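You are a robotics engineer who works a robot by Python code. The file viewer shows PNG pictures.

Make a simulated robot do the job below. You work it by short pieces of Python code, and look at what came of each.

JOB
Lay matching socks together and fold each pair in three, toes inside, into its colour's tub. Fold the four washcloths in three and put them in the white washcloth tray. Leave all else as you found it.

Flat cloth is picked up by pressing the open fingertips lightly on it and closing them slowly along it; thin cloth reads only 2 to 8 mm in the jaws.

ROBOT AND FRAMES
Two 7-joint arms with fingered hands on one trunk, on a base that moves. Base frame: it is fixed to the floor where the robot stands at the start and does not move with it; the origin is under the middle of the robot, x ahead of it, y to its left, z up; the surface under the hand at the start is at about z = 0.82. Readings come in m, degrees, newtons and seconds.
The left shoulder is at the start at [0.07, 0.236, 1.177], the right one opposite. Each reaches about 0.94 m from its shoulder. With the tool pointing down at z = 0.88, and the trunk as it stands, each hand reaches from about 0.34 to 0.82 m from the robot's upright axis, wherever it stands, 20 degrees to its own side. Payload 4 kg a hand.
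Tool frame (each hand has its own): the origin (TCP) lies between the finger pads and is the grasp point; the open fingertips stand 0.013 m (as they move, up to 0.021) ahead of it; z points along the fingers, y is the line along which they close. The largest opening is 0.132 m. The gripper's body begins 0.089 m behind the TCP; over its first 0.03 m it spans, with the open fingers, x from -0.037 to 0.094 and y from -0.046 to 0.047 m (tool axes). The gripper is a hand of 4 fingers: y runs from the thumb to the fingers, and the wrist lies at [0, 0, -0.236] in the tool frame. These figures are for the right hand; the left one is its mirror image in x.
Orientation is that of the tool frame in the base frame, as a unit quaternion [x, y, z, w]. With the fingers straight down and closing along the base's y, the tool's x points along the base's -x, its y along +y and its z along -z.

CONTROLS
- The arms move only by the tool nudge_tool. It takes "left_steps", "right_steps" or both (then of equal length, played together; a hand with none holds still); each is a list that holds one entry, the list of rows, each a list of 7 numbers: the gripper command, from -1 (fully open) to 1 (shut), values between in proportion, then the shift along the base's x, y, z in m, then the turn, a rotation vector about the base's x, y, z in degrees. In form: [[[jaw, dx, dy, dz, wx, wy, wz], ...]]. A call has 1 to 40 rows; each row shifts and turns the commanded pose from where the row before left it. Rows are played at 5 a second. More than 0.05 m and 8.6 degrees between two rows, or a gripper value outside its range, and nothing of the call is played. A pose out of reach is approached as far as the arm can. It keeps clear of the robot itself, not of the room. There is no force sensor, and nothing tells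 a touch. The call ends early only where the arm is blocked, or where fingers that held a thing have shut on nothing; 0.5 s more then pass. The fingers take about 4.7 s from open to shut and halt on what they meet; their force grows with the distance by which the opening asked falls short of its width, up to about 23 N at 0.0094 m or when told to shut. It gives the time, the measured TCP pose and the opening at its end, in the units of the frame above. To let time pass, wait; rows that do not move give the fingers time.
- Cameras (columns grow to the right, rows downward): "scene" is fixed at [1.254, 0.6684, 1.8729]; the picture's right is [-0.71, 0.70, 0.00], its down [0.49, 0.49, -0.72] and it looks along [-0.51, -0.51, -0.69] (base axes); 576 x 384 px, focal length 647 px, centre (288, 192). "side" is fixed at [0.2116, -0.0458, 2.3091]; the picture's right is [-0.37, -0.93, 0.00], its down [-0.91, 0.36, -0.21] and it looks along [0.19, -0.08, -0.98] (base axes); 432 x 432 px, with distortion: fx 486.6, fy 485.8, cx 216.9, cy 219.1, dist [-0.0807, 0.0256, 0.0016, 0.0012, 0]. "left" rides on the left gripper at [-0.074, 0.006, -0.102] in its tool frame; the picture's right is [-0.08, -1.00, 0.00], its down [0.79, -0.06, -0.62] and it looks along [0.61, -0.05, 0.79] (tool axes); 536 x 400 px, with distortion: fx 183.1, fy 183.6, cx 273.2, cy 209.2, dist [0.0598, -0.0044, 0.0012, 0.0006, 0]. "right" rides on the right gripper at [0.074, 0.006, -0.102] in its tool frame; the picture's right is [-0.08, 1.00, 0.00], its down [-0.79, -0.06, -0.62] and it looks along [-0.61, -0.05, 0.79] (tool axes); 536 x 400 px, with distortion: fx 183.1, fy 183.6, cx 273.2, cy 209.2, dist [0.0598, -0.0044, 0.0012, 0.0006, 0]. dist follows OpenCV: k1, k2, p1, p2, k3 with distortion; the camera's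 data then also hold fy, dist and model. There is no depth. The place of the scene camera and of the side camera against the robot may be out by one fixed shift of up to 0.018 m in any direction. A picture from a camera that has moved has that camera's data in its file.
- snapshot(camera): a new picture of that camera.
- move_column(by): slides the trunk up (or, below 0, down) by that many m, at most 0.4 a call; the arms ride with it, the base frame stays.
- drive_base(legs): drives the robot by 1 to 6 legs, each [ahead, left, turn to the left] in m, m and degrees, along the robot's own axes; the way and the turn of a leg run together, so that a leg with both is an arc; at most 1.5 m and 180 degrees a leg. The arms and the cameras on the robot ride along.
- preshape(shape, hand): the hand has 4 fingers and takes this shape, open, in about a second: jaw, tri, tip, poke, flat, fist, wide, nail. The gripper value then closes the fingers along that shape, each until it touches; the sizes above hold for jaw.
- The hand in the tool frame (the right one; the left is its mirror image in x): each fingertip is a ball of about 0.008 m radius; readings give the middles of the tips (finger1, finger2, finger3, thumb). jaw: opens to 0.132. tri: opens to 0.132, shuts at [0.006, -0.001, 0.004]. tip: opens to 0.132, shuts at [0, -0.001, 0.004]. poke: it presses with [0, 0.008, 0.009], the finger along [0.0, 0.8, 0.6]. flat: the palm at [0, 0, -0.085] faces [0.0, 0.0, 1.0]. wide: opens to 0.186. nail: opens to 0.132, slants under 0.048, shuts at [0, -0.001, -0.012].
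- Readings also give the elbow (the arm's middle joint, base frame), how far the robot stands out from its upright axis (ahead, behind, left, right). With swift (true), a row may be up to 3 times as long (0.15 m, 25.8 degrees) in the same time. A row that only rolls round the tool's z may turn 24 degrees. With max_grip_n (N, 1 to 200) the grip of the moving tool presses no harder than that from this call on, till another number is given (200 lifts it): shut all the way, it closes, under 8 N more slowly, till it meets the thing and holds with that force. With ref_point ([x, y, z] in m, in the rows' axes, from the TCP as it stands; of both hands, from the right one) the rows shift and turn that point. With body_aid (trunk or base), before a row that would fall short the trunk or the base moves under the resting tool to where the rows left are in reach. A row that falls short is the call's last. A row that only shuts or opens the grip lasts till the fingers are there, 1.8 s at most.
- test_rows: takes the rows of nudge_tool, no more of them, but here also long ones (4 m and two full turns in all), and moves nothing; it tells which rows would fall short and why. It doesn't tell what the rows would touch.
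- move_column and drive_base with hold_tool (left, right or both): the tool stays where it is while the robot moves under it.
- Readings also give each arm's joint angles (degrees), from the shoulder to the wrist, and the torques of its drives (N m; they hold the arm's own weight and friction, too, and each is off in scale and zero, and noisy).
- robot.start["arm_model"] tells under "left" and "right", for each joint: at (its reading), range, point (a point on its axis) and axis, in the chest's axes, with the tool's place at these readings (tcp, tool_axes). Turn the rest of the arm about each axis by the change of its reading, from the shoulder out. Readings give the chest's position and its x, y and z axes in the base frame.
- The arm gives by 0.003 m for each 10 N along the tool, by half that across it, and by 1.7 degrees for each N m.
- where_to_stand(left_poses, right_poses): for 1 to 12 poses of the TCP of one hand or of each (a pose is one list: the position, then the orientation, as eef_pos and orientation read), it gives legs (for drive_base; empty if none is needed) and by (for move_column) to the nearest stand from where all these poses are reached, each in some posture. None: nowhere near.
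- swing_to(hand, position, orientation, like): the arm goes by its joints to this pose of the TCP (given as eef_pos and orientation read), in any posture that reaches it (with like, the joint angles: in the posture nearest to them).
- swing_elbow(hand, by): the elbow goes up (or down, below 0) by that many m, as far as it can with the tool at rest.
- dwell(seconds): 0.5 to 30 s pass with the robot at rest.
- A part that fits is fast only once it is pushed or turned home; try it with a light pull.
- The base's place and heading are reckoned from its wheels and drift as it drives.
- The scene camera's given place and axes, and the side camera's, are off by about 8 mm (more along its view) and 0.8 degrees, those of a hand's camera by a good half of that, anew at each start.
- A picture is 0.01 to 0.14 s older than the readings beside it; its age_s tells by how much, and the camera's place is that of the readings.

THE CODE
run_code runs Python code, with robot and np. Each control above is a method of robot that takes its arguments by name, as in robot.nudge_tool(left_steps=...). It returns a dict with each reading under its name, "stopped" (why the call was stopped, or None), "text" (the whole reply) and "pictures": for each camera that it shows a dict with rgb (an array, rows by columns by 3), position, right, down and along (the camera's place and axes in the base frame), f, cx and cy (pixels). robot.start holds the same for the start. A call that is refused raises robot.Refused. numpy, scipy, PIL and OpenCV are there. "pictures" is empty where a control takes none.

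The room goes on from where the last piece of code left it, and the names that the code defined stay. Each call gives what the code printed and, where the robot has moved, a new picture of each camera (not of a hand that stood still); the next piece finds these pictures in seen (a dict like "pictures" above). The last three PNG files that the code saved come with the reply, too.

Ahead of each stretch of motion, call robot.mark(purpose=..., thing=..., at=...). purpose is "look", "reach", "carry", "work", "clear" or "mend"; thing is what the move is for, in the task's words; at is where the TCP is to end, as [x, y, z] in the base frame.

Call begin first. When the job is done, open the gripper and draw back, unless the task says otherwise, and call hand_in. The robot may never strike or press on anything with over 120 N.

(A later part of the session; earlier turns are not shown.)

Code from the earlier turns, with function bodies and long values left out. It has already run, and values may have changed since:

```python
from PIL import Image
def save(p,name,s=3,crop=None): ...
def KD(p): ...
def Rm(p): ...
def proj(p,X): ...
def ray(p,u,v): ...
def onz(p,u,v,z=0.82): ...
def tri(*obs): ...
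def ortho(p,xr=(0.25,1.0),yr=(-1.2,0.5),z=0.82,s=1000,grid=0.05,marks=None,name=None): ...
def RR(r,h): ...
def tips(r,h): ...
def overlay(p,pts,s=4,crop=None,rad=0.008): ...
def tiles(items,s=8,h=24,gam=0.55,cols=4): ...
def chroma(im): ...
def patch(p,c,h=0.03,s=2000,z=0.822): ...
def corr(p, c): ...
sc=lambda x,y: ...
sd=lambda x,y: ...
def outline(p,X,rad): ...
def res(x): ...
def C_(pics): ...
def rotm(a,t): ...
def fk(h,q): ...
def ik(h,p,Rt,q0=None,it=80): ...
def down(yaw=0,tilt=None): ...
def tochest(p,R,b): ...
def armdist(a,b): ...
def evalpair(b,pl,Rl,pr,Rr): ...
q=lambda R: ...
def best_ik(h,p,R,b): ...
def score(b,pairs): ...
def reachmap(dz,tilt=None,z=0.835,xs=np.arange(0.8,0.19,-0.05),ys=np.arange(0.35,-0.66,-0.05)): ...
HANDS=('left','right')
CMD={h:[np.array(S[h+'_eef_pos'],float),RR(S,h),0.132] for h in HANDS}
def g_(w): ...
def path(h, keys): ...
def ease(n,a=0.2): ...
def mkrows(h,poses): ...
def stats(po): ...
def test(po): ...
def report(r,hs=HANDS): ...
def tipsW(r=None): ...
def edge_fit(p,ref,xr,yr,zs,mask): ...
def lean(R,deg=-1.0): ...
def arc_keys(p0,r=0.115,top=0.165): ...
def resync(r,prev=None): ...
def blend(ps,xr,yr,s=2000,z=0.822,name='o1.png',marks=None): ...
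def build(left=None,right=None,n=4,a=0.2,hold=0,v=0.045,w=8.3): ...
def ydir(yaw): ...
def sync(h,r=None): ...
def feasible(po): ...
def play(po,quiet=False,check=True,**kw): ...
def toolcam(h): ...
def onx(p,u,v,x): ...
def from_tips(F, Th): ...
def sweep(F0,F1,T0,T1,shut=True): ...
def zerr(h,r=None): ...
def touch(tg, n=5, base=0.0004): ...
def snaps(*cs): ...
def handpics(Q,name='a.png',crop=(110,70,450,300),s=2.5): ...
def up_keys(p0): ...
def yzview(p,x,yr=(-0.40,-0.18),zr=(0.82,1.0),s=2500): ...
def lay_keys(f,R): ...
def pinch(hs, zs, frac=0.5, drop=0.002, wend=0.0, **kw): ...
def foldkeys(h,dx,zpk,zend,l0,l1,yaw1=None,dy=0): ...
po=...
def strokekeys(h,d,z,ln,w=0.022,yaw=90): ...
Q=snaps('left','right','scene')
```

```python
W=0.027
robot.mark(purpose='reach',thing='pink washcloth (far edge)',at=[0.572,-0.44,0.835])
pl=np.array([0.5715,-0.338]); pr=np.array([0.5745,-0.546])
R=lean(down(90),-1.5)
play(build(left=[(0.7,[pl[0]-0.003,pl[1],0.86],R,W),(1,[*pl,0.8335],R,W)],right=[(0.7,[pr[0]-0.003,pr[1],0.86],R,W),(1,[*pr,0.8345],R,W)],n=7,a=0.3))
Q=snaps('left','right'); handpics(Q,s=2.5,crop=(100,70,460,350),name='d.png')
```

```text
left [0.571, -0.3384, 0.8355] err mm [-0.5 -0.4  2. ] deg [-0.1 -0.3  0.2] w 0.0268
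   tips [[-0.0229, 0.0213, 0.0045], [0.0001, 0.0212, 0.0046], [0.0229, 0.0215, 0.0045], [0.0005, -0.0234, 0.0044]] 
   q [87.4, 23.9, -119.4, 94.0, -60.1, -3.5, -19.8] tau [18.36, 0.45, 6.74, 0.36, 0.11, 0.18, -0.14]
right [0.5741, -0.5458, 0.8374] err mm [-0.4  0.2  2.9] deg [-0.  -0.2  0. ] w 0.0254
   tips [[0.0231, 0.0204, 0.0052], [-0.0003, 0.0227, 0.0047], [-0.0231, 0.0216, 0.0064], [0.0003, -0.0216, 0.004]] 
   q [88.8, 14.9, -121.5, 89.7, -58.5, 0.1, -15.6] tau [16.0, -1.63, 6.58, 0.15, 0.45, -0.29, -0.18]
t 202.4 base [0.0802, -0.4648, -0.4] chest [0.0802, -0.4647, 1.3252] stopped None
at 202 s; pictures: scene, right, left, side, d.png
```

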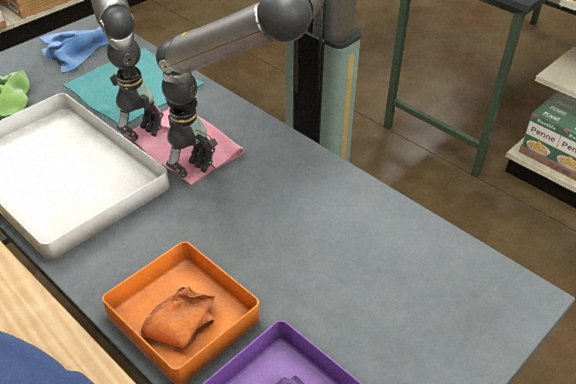

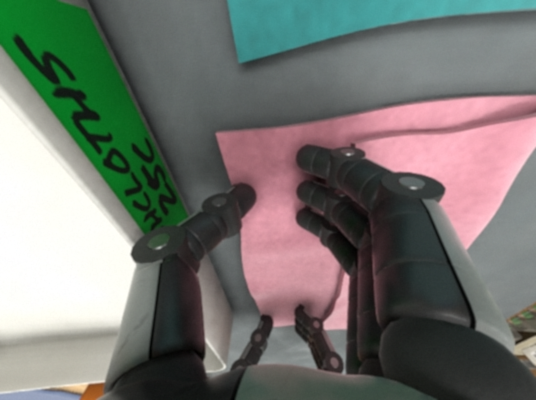

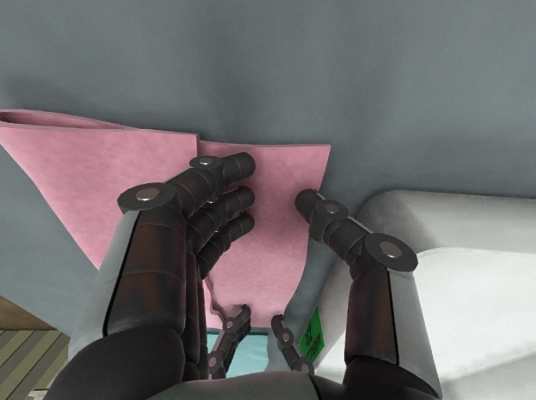

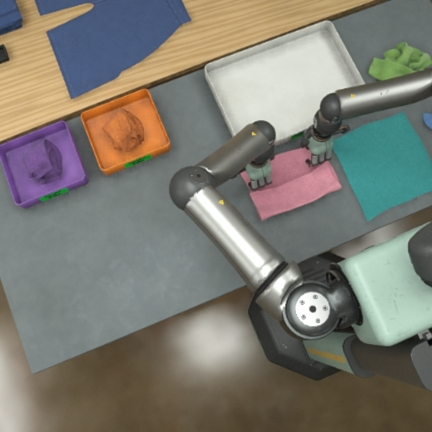

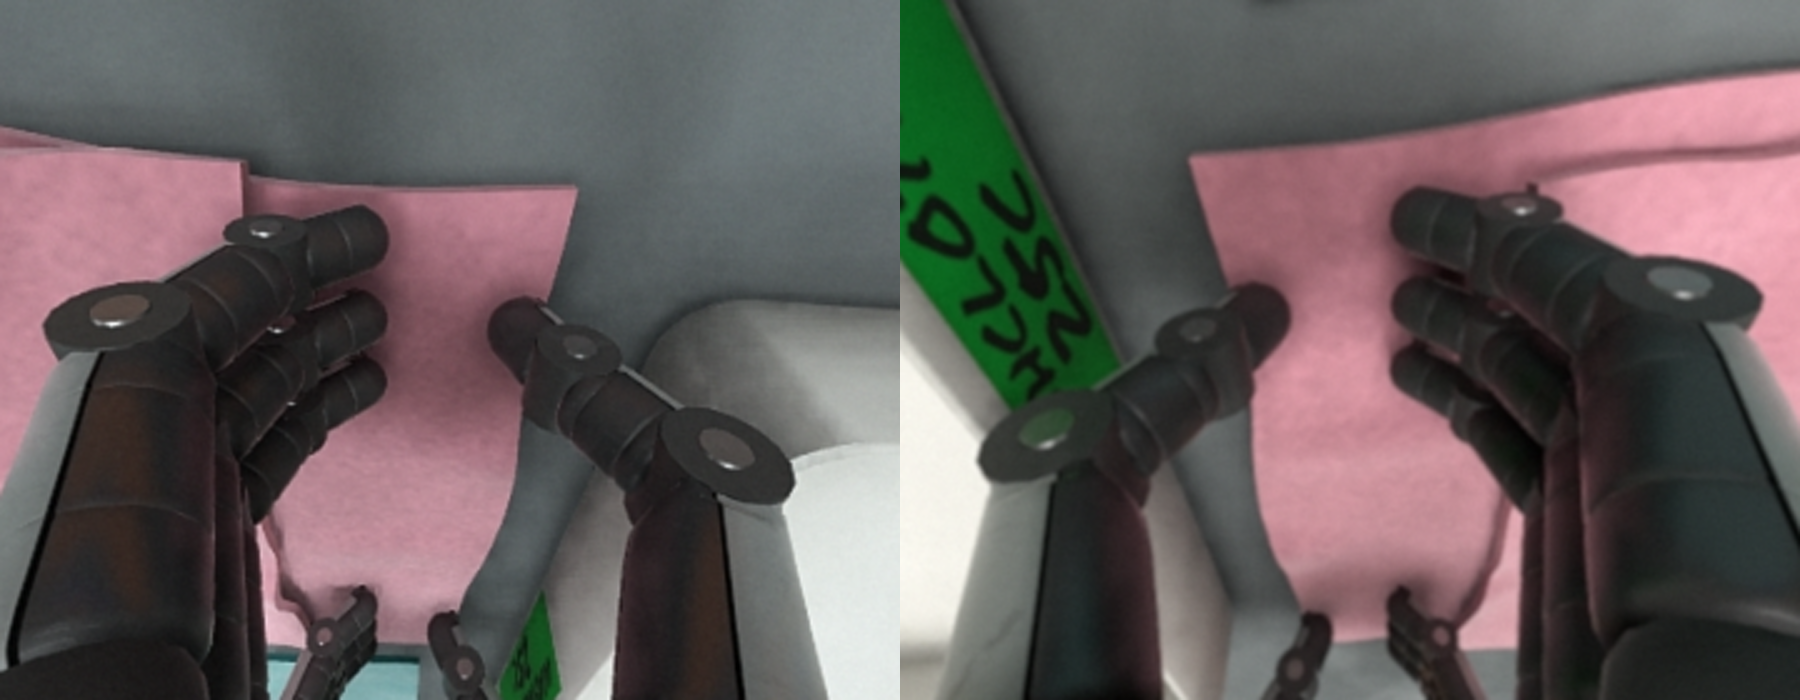

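```python
def pinch(hs,zs,frac=0.5,drop=0.002,wend=0.0,dlean=0,**kw):
    ks={};n=0
    for h in hs:
        p,R,w=CMD[h]; y=R.apply([0,1,0]); y[2]=0; y/=np.linalg.norm(y)
        p1=p-y*w*(frac[h] if isinstance(frac,dict) else frac); p1[2]=zs[h]-drop
        ks[h]=[(0.1,[p[0],p[1],zs[h]],None,w),(1,p1,lean(R,dlean),wend)]; n=max(n,int(w/0.005)+2)
    return play(build(n=n,a=0,hold=2,**ks),**kw)
r=pinch(HANDS,{'left':0.8333,'right':0.835},frac=-0.6,drop=0.0015,wend=0.0012,dlean=-4)
Q=snaps('left','right','scene'); handpics(Q,s=2.5,crop=(100,70,460,350))
blend([Q['left'],Q['right']],(0.36,0.64),(-0.63,-0.26),2200,z=0.826,marks=tipsW())
```

```text
left [0.556, -0.3382, 0.8342] err mm [ 0.7 -0.2  2.4] deg [-0.1 -0.1  0.2] w 0.008
   tips [[-0.0234, 0.0084, 0.0044], [0.0, 0.0132, 0.0048], [0.0228, 0.0084, 0.0036], [-0.0002, -0.0077, 0.0011]] 
   q [86.9, 23.7, -119.0, 93.2, -61.6, 0.4, -20.3] tau [17.86, 0.41, 5.7, 1.0, -0.31, 0.25, -0.07]
right [0.5586, -0.5449, 0.8365] err mm [0.3 1.1 3. ] deg [-0.1 -0.1 -0.1] w 0.0066
   tips [[0.0228, 0.0012, 0.0013], [-0.0005, 0.0123, 0.0053], [-0.0227, 0.0055, 0.0036], [0.0002, -0.0039, -0.0014]] 
   q [88.3, 14.7, -121.0, 89.0, -60.0, 3.9, -15.9] tau [15.28, -0.87, 5.05, 0.96, -0.39, 0.09, -0.16]
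t 204.7 base [0.0803, -0.4648, -0.3] chest [0.0811, -0.4645, 1.3252] stopped None
at 205 s; pictures: scene, right, left, side, a.png, o1.png
```

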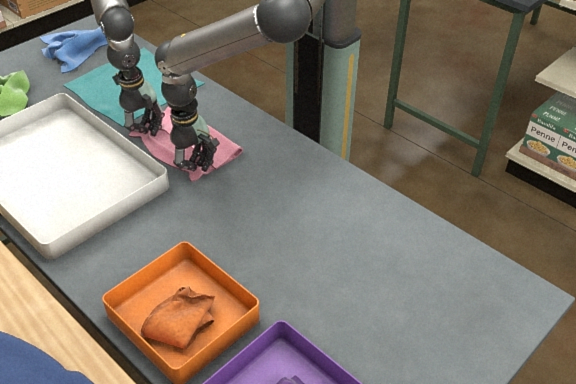

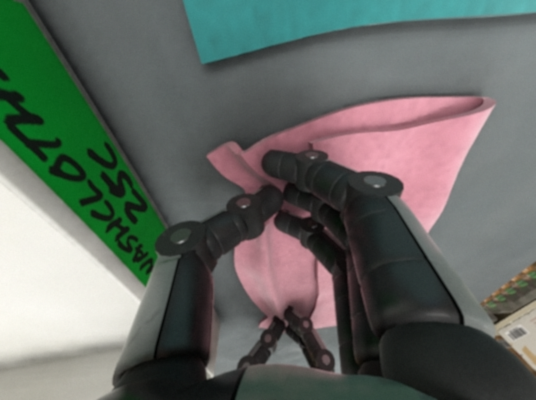

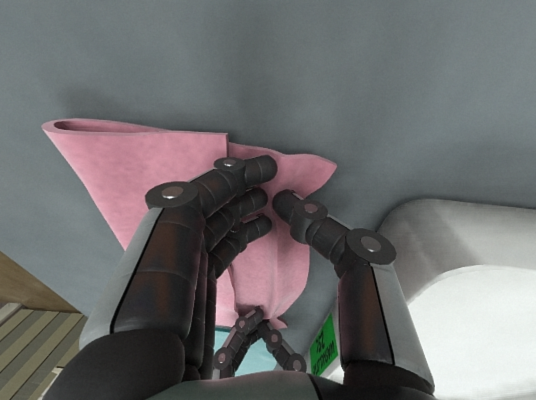

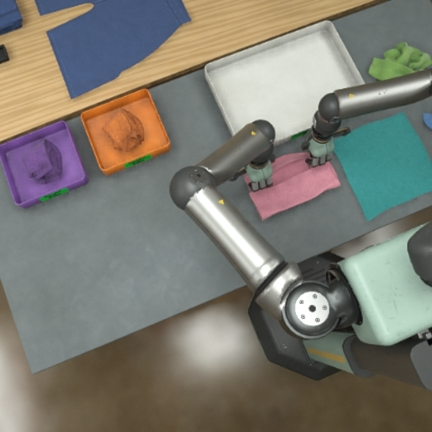

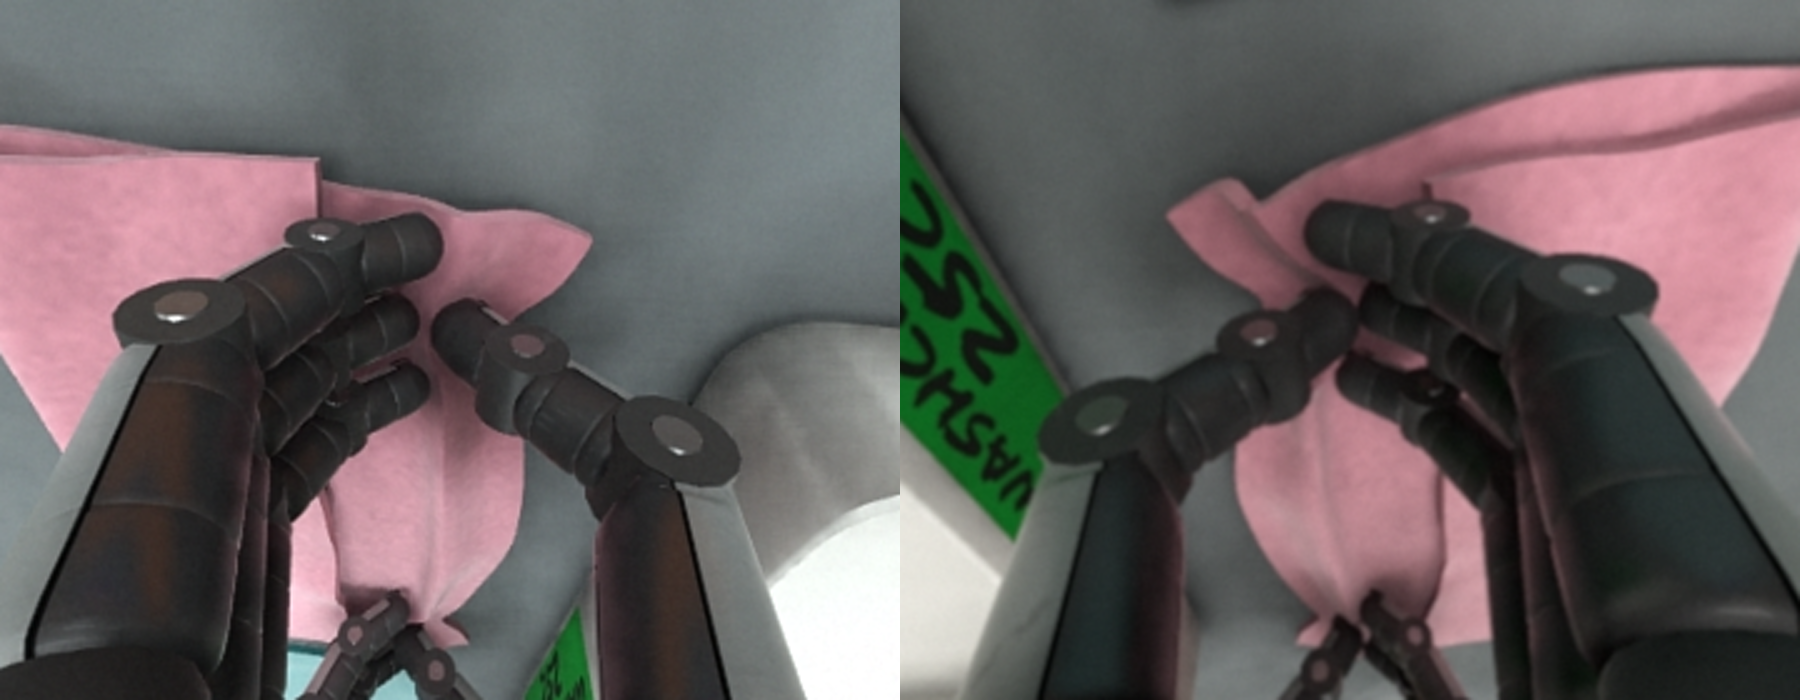

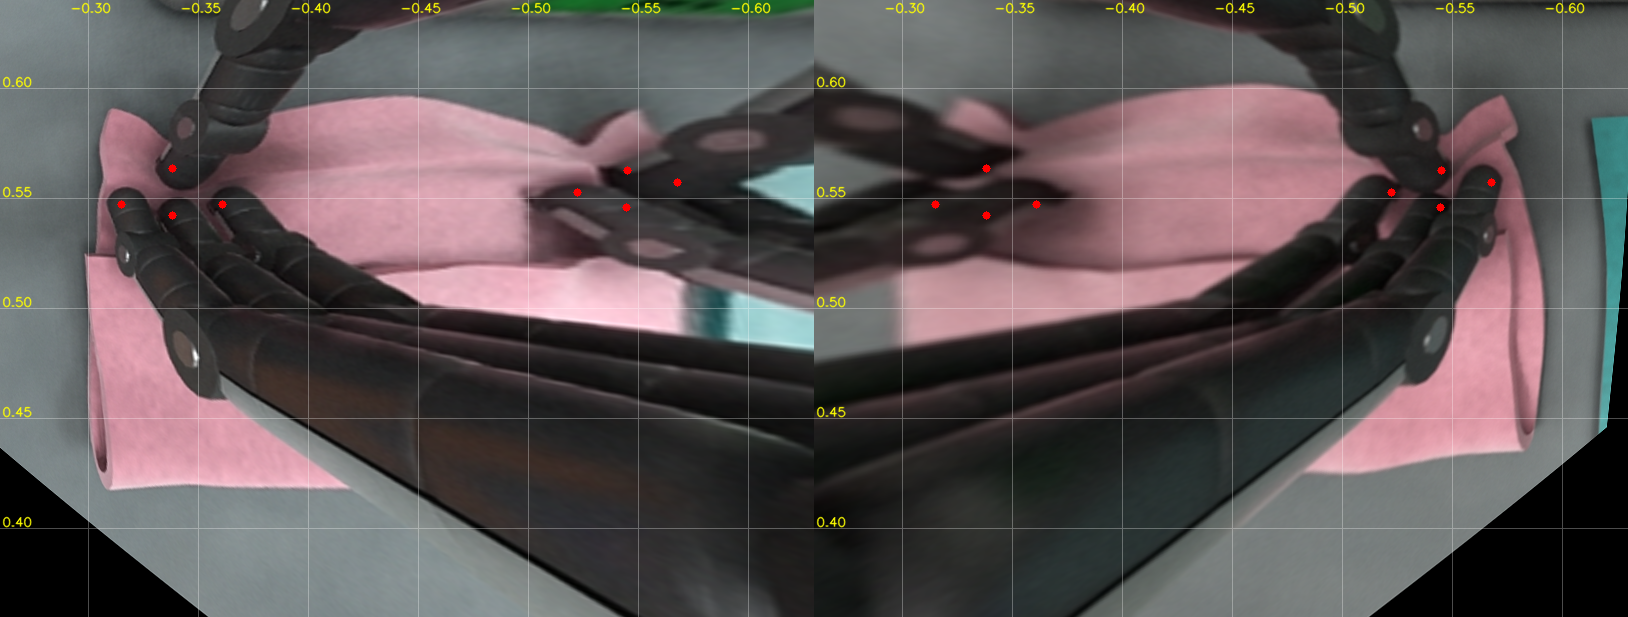

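```python
robot.mark(purpose='work',thing='fold the far third of the pink washcloth',at=[0.475,-0.44,0.85])
r=play(build(left=[(1,CMD['left'][0]+[-0.004,0,0.022],lean(down(90),0),None)],right=[(1,CMD['right'][0]+[-0.004,0,0.022],lean(down(90),0),None)],n=4,a=0.3))
Q=snaps('left','right','scene'); handpics(Q,s=2.5,crop=(100,70,460,350)); save(Q['scene'],'c.png',7,(110,70,280,190))
```

```text
left [0.5508, -0.338, 0.8541] err mm [-0.5  0.   0.3] deg [-0.1 -0.2  0.2] w 0.0065
   tips [[-0.0233, 0.007, 0.0027], [0.0, 0.0132, 0.0048], [0.0235, 0.007, 0.0026], [0.001, -0.0071, 0.0014]] 
   q [89.0, 26.6, -118.3, 101.9, -61.7, -6.9, -15.7] tau [19.71, 0.22, 7.6, 0.78, -0.23, 0.05, -0.1]
right [0.5532, -0.5454, 0.8556] err mm [-1.1  0.6  0.1] deg [ 0.1 -0.2  0.2] w 0.001
   tips [[0.0233, -0.0009, -0.0011], [-0.0002, 0.0115, 0.0062], [-0.0223, 0.0019, 0.0029], [-0.001, 0.0011, -0.002]] 
   q [91.2, 16.9, -121.2, 98.0, -59.1, -3.3, -10.6] tau [18.68, -0.64, 7.49, 0.37, -0.24, -0.14, -0.15]
t 206.0 base [0.0802, -0.4648, -0.3] chest [0.0818, -0.4645, 1.3255] stopped None
at 206 s; pictures: scene, right, left, side, a.png, c.png
```

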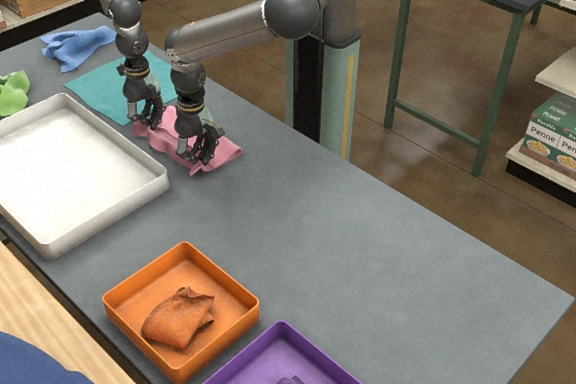

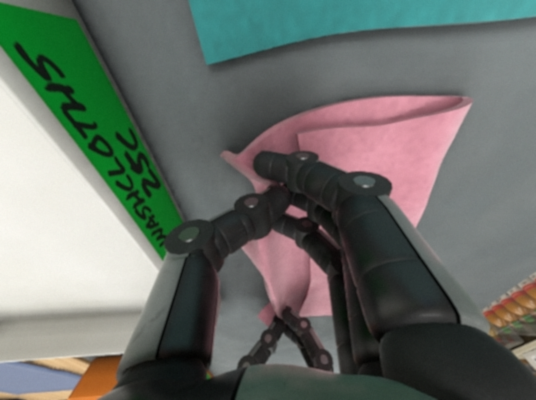

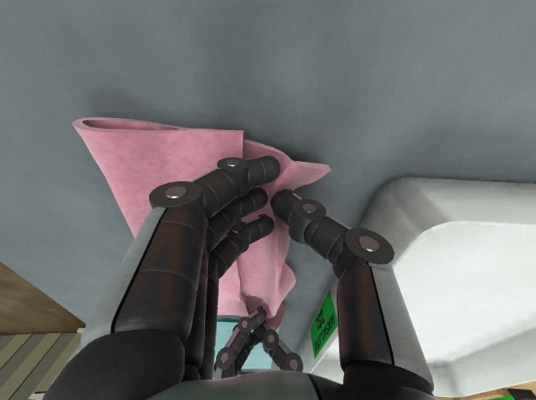

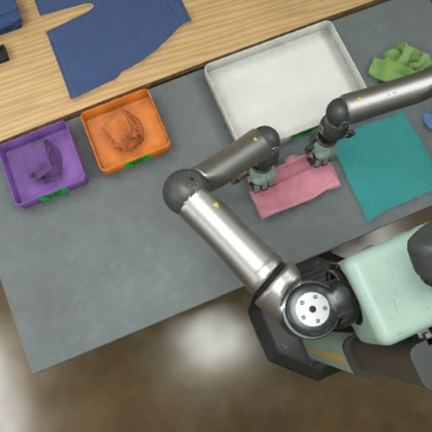

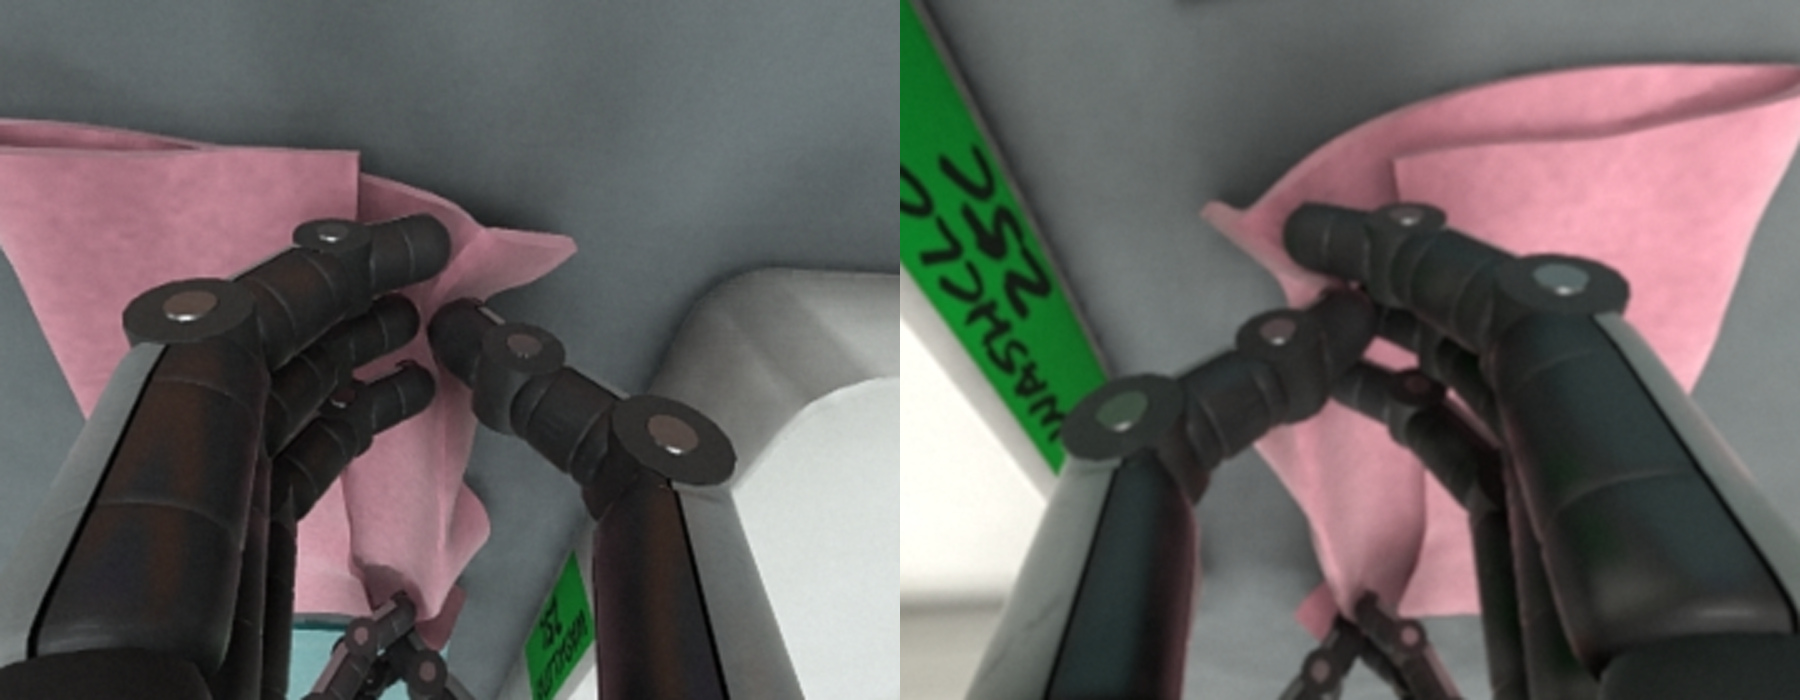

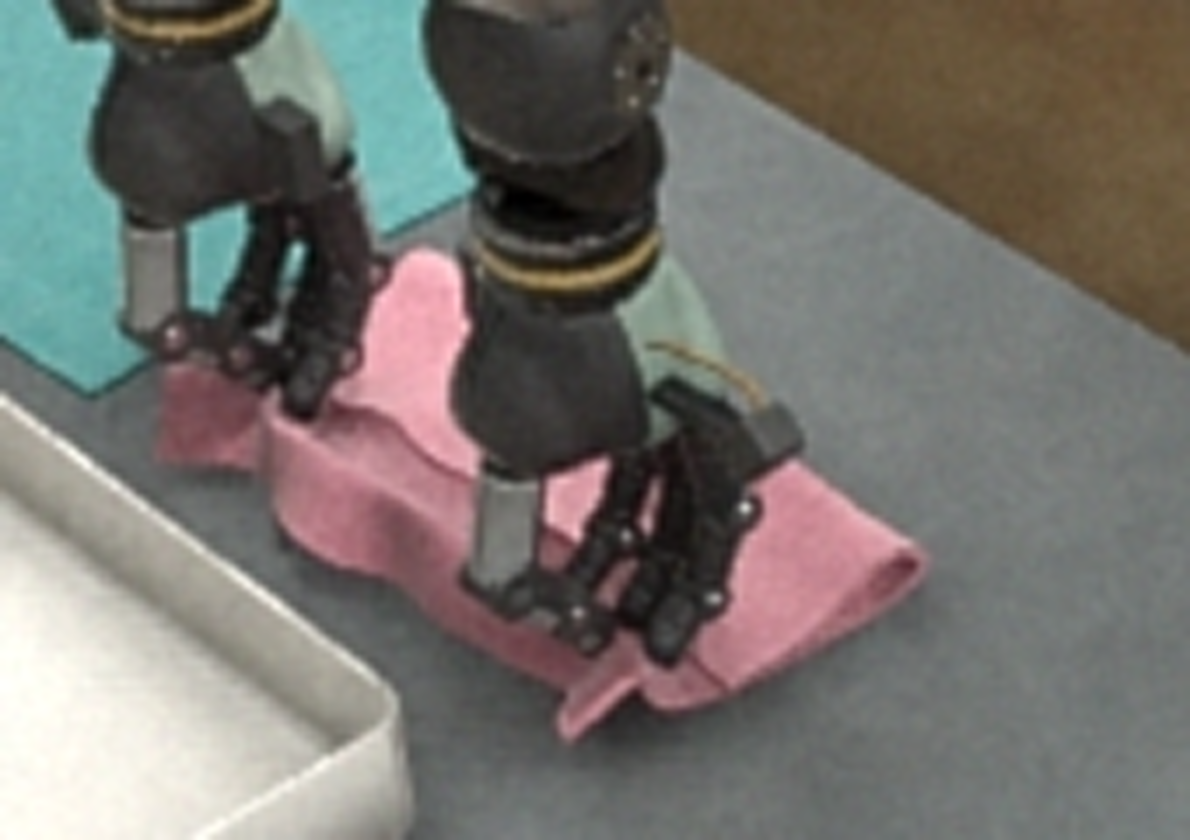

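```python
def k2(h,x1):
    p=CMD[h][0]; dx=x1-p[0]
    return [(0.4,[p[0]+0.38*dx,p[1],0.874],lean(down(90),7),None),(0.75,[p[0]+0.8*dx,p[1],0.866],lean(down(90),13),None),(1,[x1,p[1],0.849],lean(down(90),15),None)]
r=play(build(left=k2('left',0.466),right=k2('right',0.476),n=9,a=0.2))
Q=snaps('left','right','scene'); handpics(Q,s=2.5,crop=(100,70,460,350)); save(Q['scene'],'c.png',7,(130,60,300,180))
```

```text
left [0.4657, -0.3381, 0.8495] err mm [-0.3 -0.1  0.5] deg [-0.1 -0.   0.2] w 0.0052
   tips [[-0.0233, 0.007, 0.0027], [-0.0001, 0.0118, 0.0058], [0.0229, 0.0059, 0.0033], [0.001, -0.0071, 0.0014]] 
   q [86.0, 27.2, -123.6, 125.2, -63.0, -37.7, 4.5] tau [16.46, 1.43, 5.89, 3.11, -0.46, -0.04, -0.09]
right [0.4747, -0.5454, 0.8488] err mm [-1.3  0.6 -0.2] deg [ 0.   0.1 -0.1] w 0.0
   tips [[0.0225, -0.0051, -0.0002], [-0.0002, 0.0115, 0.0062], [-0.0229, 0.0003, 0.0032], [-0.0004, 0.0009, -0.0013]] 
   q [89.3, 15.4, -125.5, 119.9, -61.3, -32.4, 10.6] tau [15.29, 0.25, 5.72, 2.73, -0.5, -0.21, -0.15]
t 208.7 base [0.0802, -0.4648, -0.3] chest [0.0809, -0.4647, 1.3252] stopped None
at 209 s; pictures: scene, right, left, side, a.png, c.png
```

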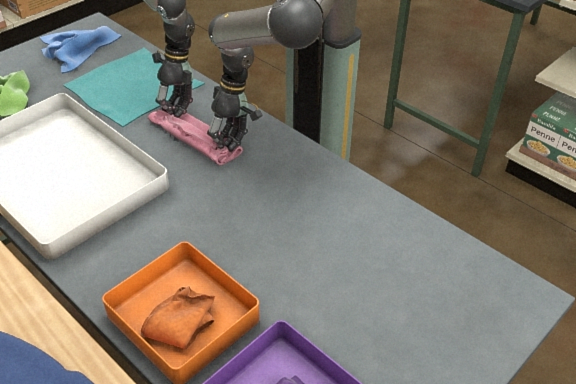

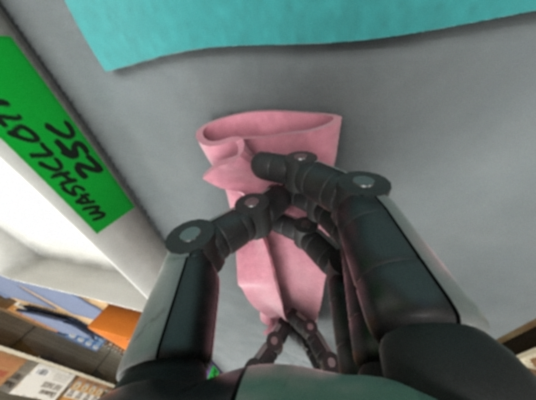

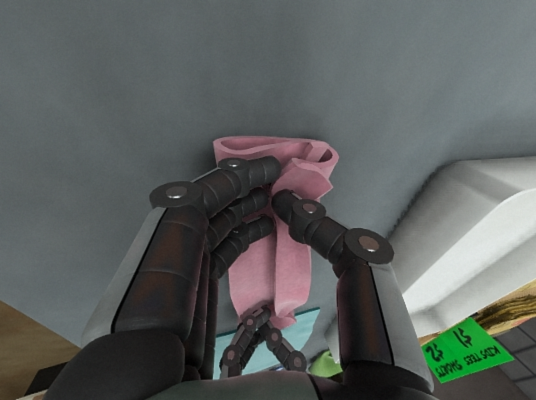

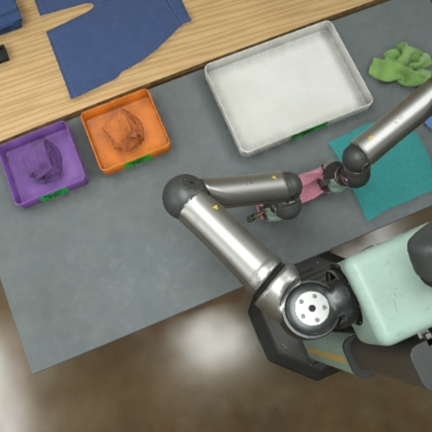

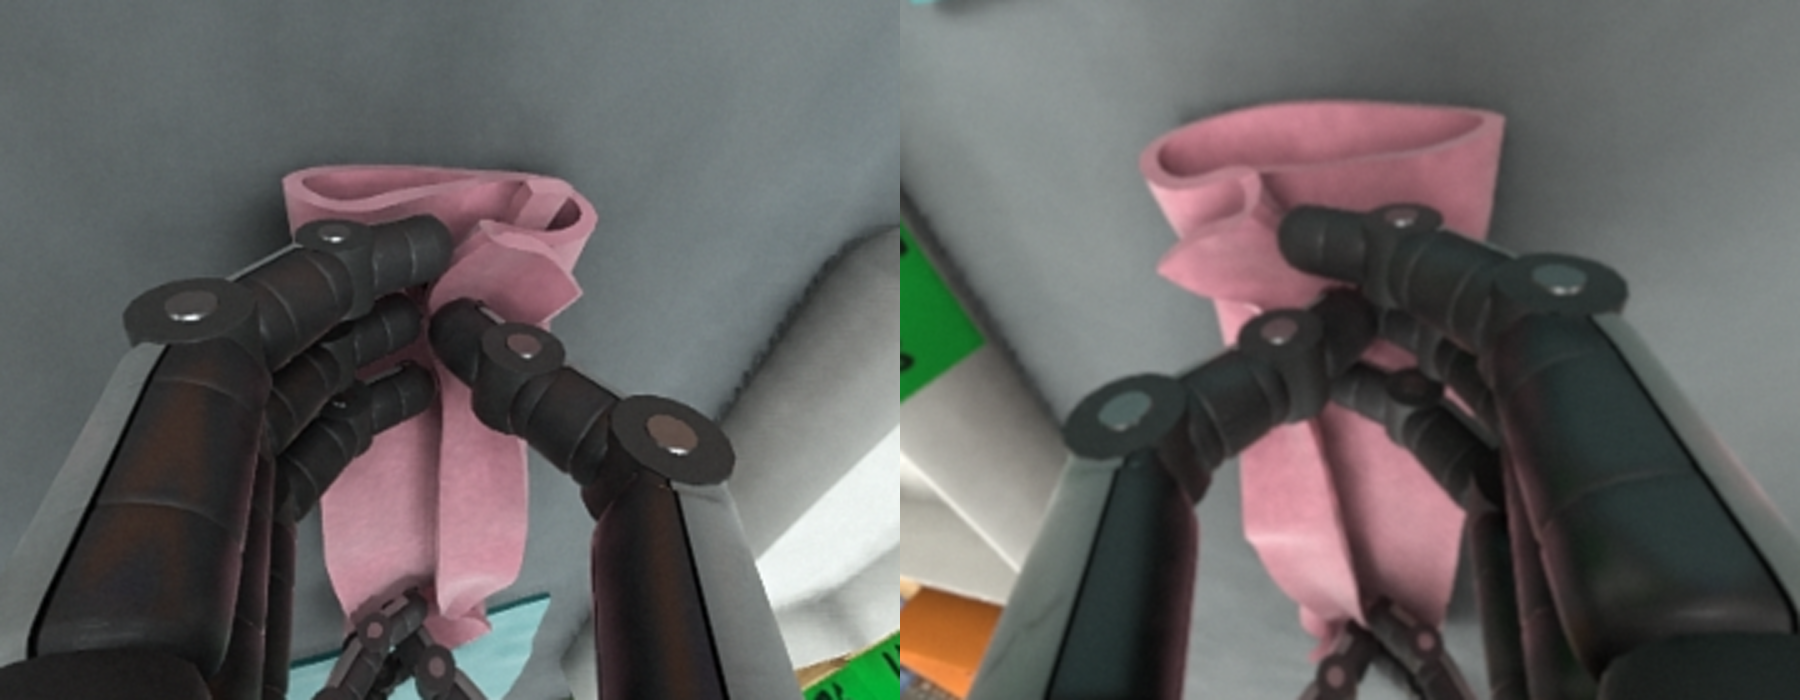

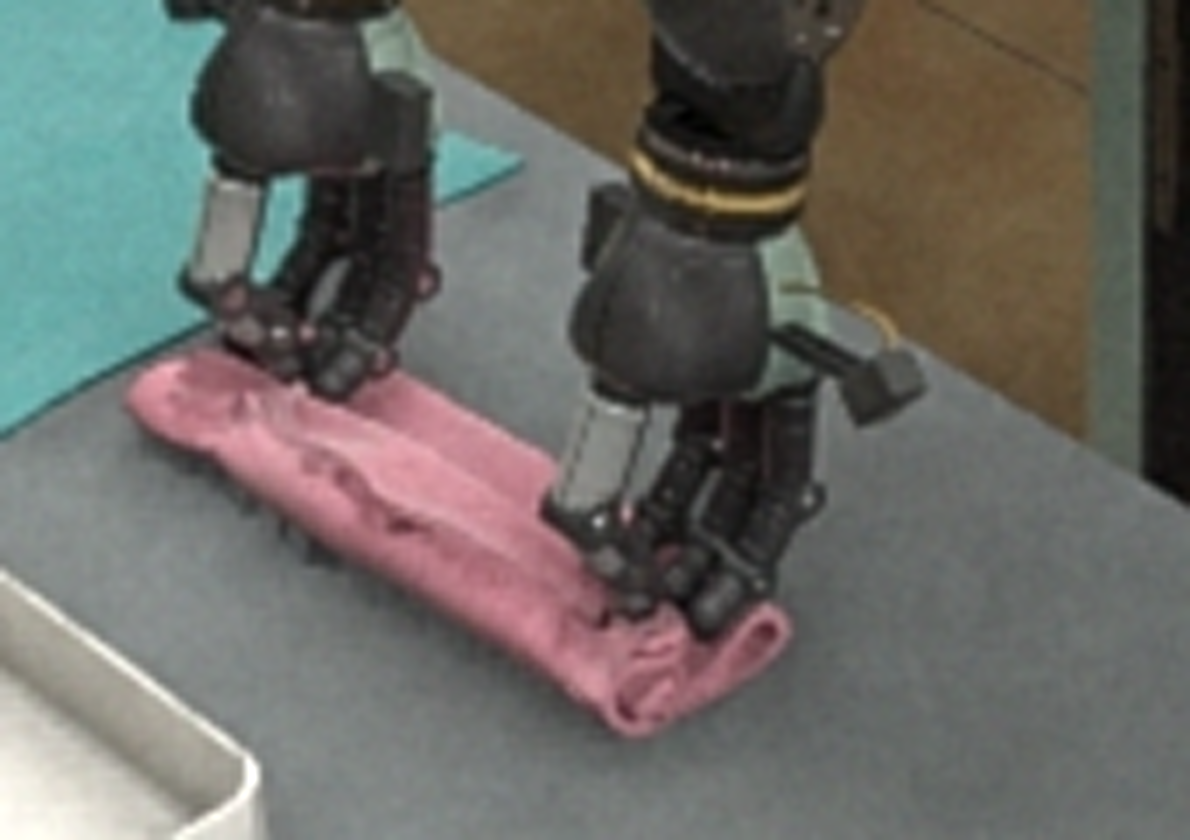

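```python
r=play(build(left=strokekeys('left',-0.062,0.8475,-7),right=strokekeys('right',-0.062,0.8485,-7),n=14,a=0.15))
Q=snaps('left','right','scene'); handpics(Q,s=2.5,crop=(80,70,460,350)); save(Q['scene'],'c.png',7,(130,60,300,180))
blend([Q['left'],Q['right']],(0.3,0.56),(-0.63,-0.26),2200,z=0.828,marks=tipsW())
```

```text
left [0.3924, -0.3379, 0.8732] err mm [0.4 0.1 0.7] deg [ 0.1 -0.1  0.3] w 0.0255
   tips [[-0.0228, 0.0213, 0.0052], [-0.0006, 0.0215, 0.0052], [0.0228, 0.0212, 0.005], [-0.0006, -0.0217, 0.0028]] 
   q [88.2, 29.8, -118.6, 126.6, -66.0, -11.7, 3.9] tau [16.06, -0.02, 6.95, 2.61, 0.1, 0.25, -0.09]
right [0.4014, -0.5461, 0.8735] err mm [-0.6 -0.1  0. ] deg [-0.  -0.  -0.1] w 0.0244
   tips [[0.023, 0.021, 0.005], [-0.0005, 0.0211, 0.0049], [-0.0232, 0.0203, 0.0046], [-0.0006, -0.0228, 0.0038]] 
   q [90.5, 19.6, -119.8, 121.4, -62.9, -7.8, 7.9] tau [14.63, -0.78, 7.31, 2.52, 0.1, -0.12, -0.14]
t 211.9 base [0.0802, -0.4648, -0.3] chest [0.081, -0.4645, 1.3251] stopped None
at 212 s; pictures: scene, right, left, side, a.png, c.png, o1.png
```

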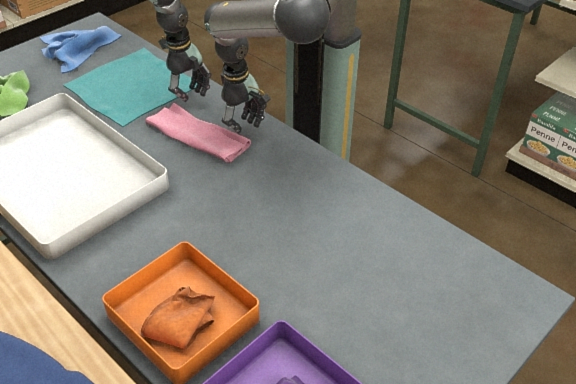

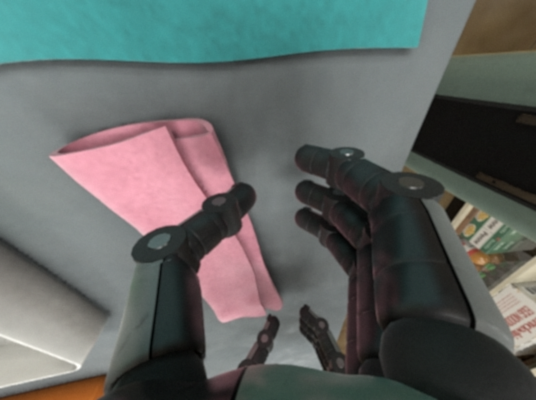

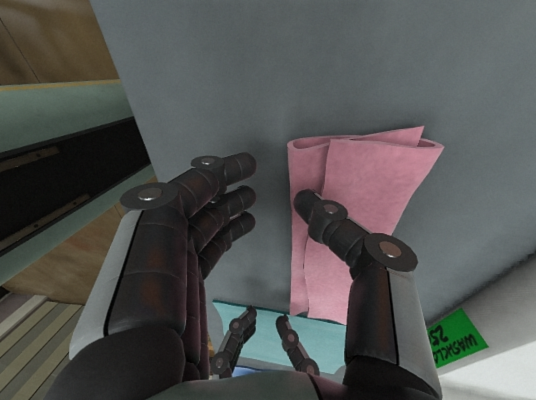

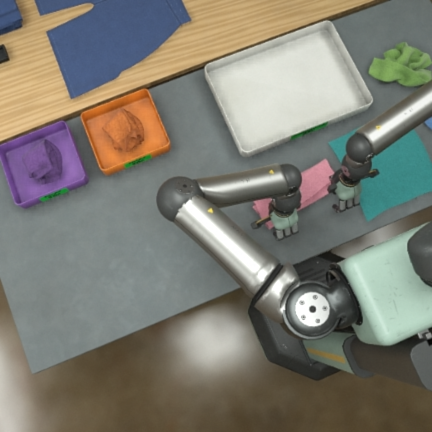

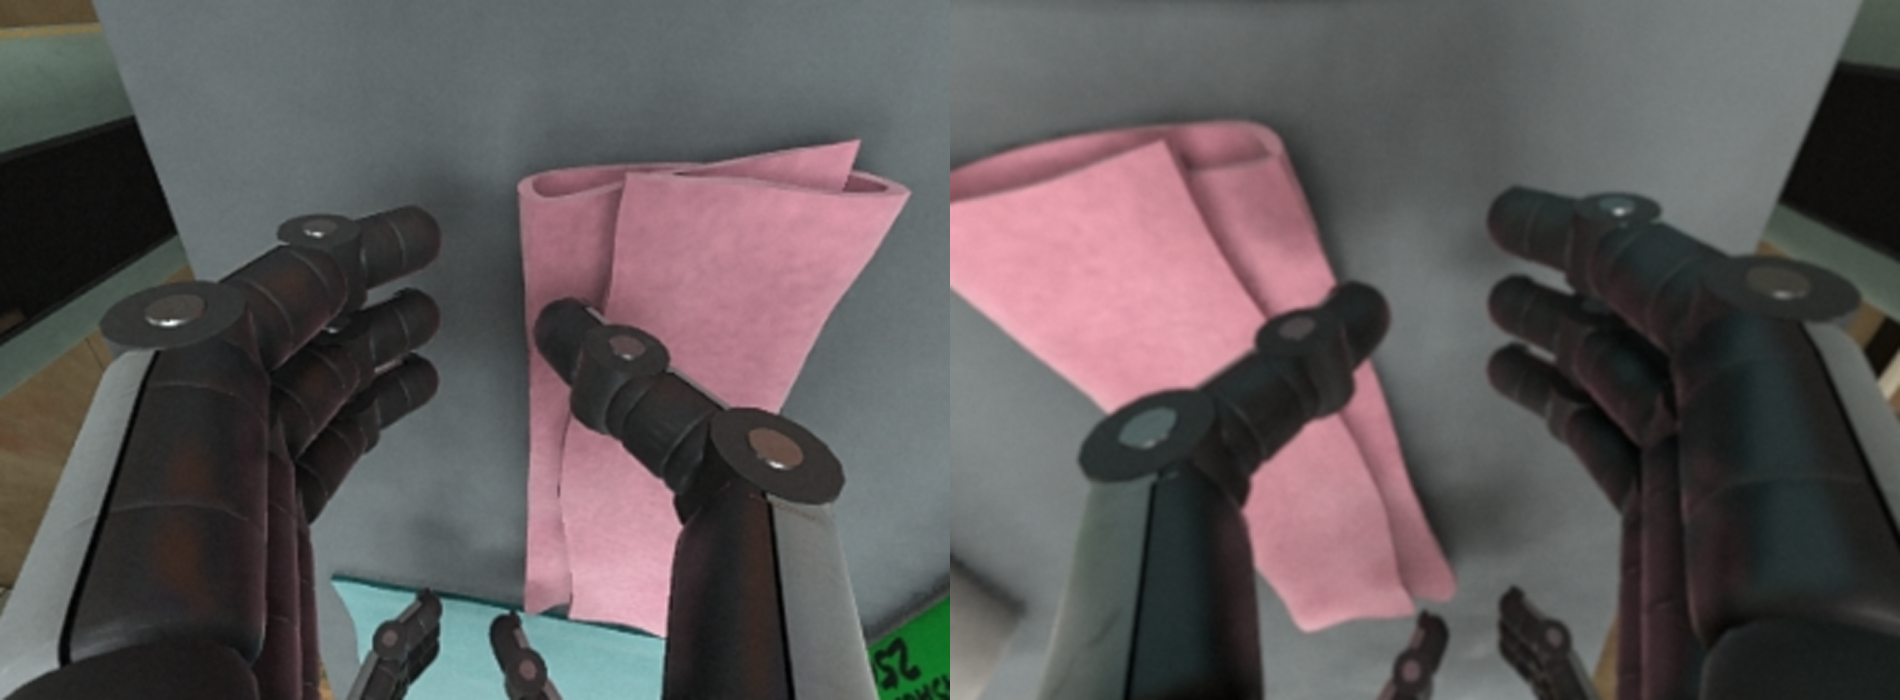

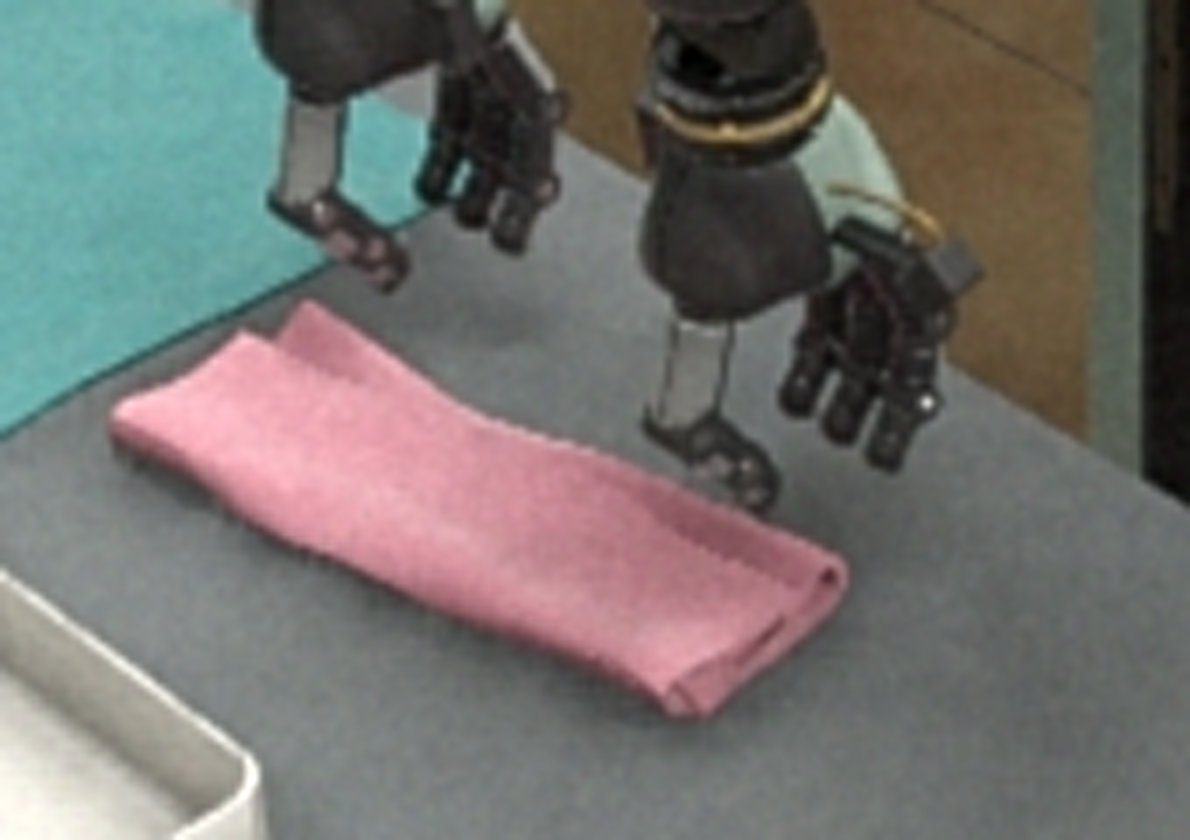

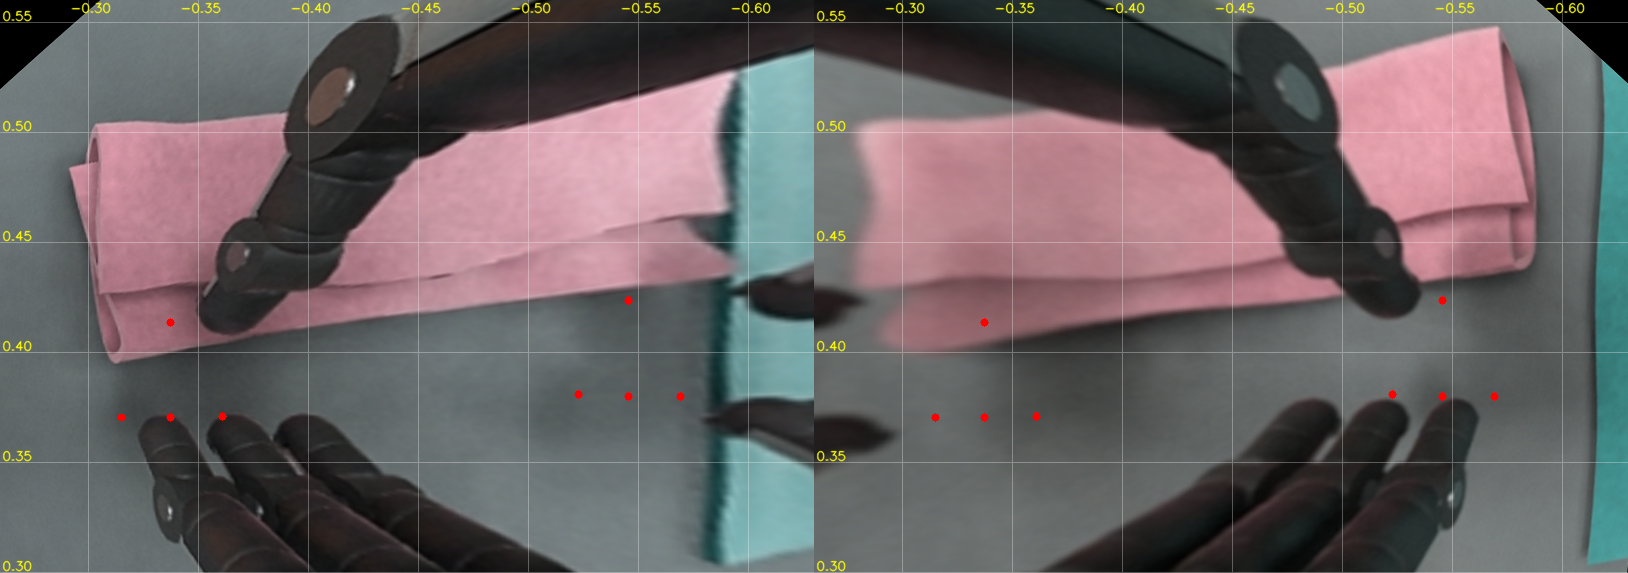

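```python
uL=ydir(8.4); uR=-uL
ThL=np.r_[np.array([0.452,-0.302])-0.036*uL,0.8385]; FL=np.r_[ThL[:2]+0.051*uL,0.8262]
ThR=np.r_[np.array([0.493,-0.586])-0.038*uR,0.8405]; FR=np.r_[ThR[:2]+0.048*uR,0.8282]
pL,RL,wL=from_tips(FL,ThL); pR,RR_,wR=from_tips(FR,ThR)
robot.mark(purpose='reach',thing='folded pink washcloth (both ends)',at=list(pL))
po=build(left=[(0.2,[0.395,-0.333,0.89],lean(down(75),-3),None),(0.8,pL+[0,0,0.05],lean(down(20),11),wL),(1,pL+[0,0,0.025],RL,wL)],
         right=[(0.2,[0.41,-0.55,0.89],lean(down(108),-3),None),(0.8,pR+[0,0,0.05],lean(down(174),11),wR),(1,pR+[0,0,0.025],RR_,wR)],n=12,a=0.12)
stats(po)
r=play(po)
Q=snaps('left','right')
a=ortho(Q['left'],(0.37,0.57),(-0.44,-0.24),0.826,3600,marks=tipsW());b=ortho(Q['right'],(0.39,0.59),(-0.66,-0.46),0.828,3600,marks=tipsW())
Image.fromarray(np.hstack([a[:720],b[:720]])).save('o1.png')
```

```text
left 16 rows, max step 0.010 m 6.7 deg
right 16 rows, max step 0.014 m 8.0 deg
left [0.4535, -0.3096, 0.861] err mm [ 0.2  1.2 -0.3] deg [-0.2  0.1  0.2] w 0.0331
   tips [[-0.023, 0.025, 0.0065], [-0.0002, 0.0244, 0.0066], [0.0236, 0.0245, 0.006], [0.0002, -0.0265, 0.0039]] 
   q [92.0, 45.1, -126.6, 125.1, -47.1, -16.5, -100.1] tau [15.13, 0.77, 7.14, 2.55, 0.66, -0.02, -0.08]
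right [0.4907, -0.5731, 0.8634] err mm [-0.5  0.6  0.2] deg [0.  0.4 0.1] w 0.03
   tips [[0.0229, 0.0241, 0.0059], [-0.0005, 0.0238, 0.006], [-0.0235, 0.0232, 0.0056], [0.0005, -0.0248, 0.0036]] 
   q [93.3, 33.4, -124.9, 114.7, -46.8, -5.8, -113.2] tau [15.66, -0.66, 7.08, 1.97, 0.62, -0.25, -0.05]
t 215.4 base [0.0802, -0.4648, -0.3] chest [0.0811, -0.4643, 1.322] stopped None
at 215 s; pictures: scene, right, left, side, o1.png
```

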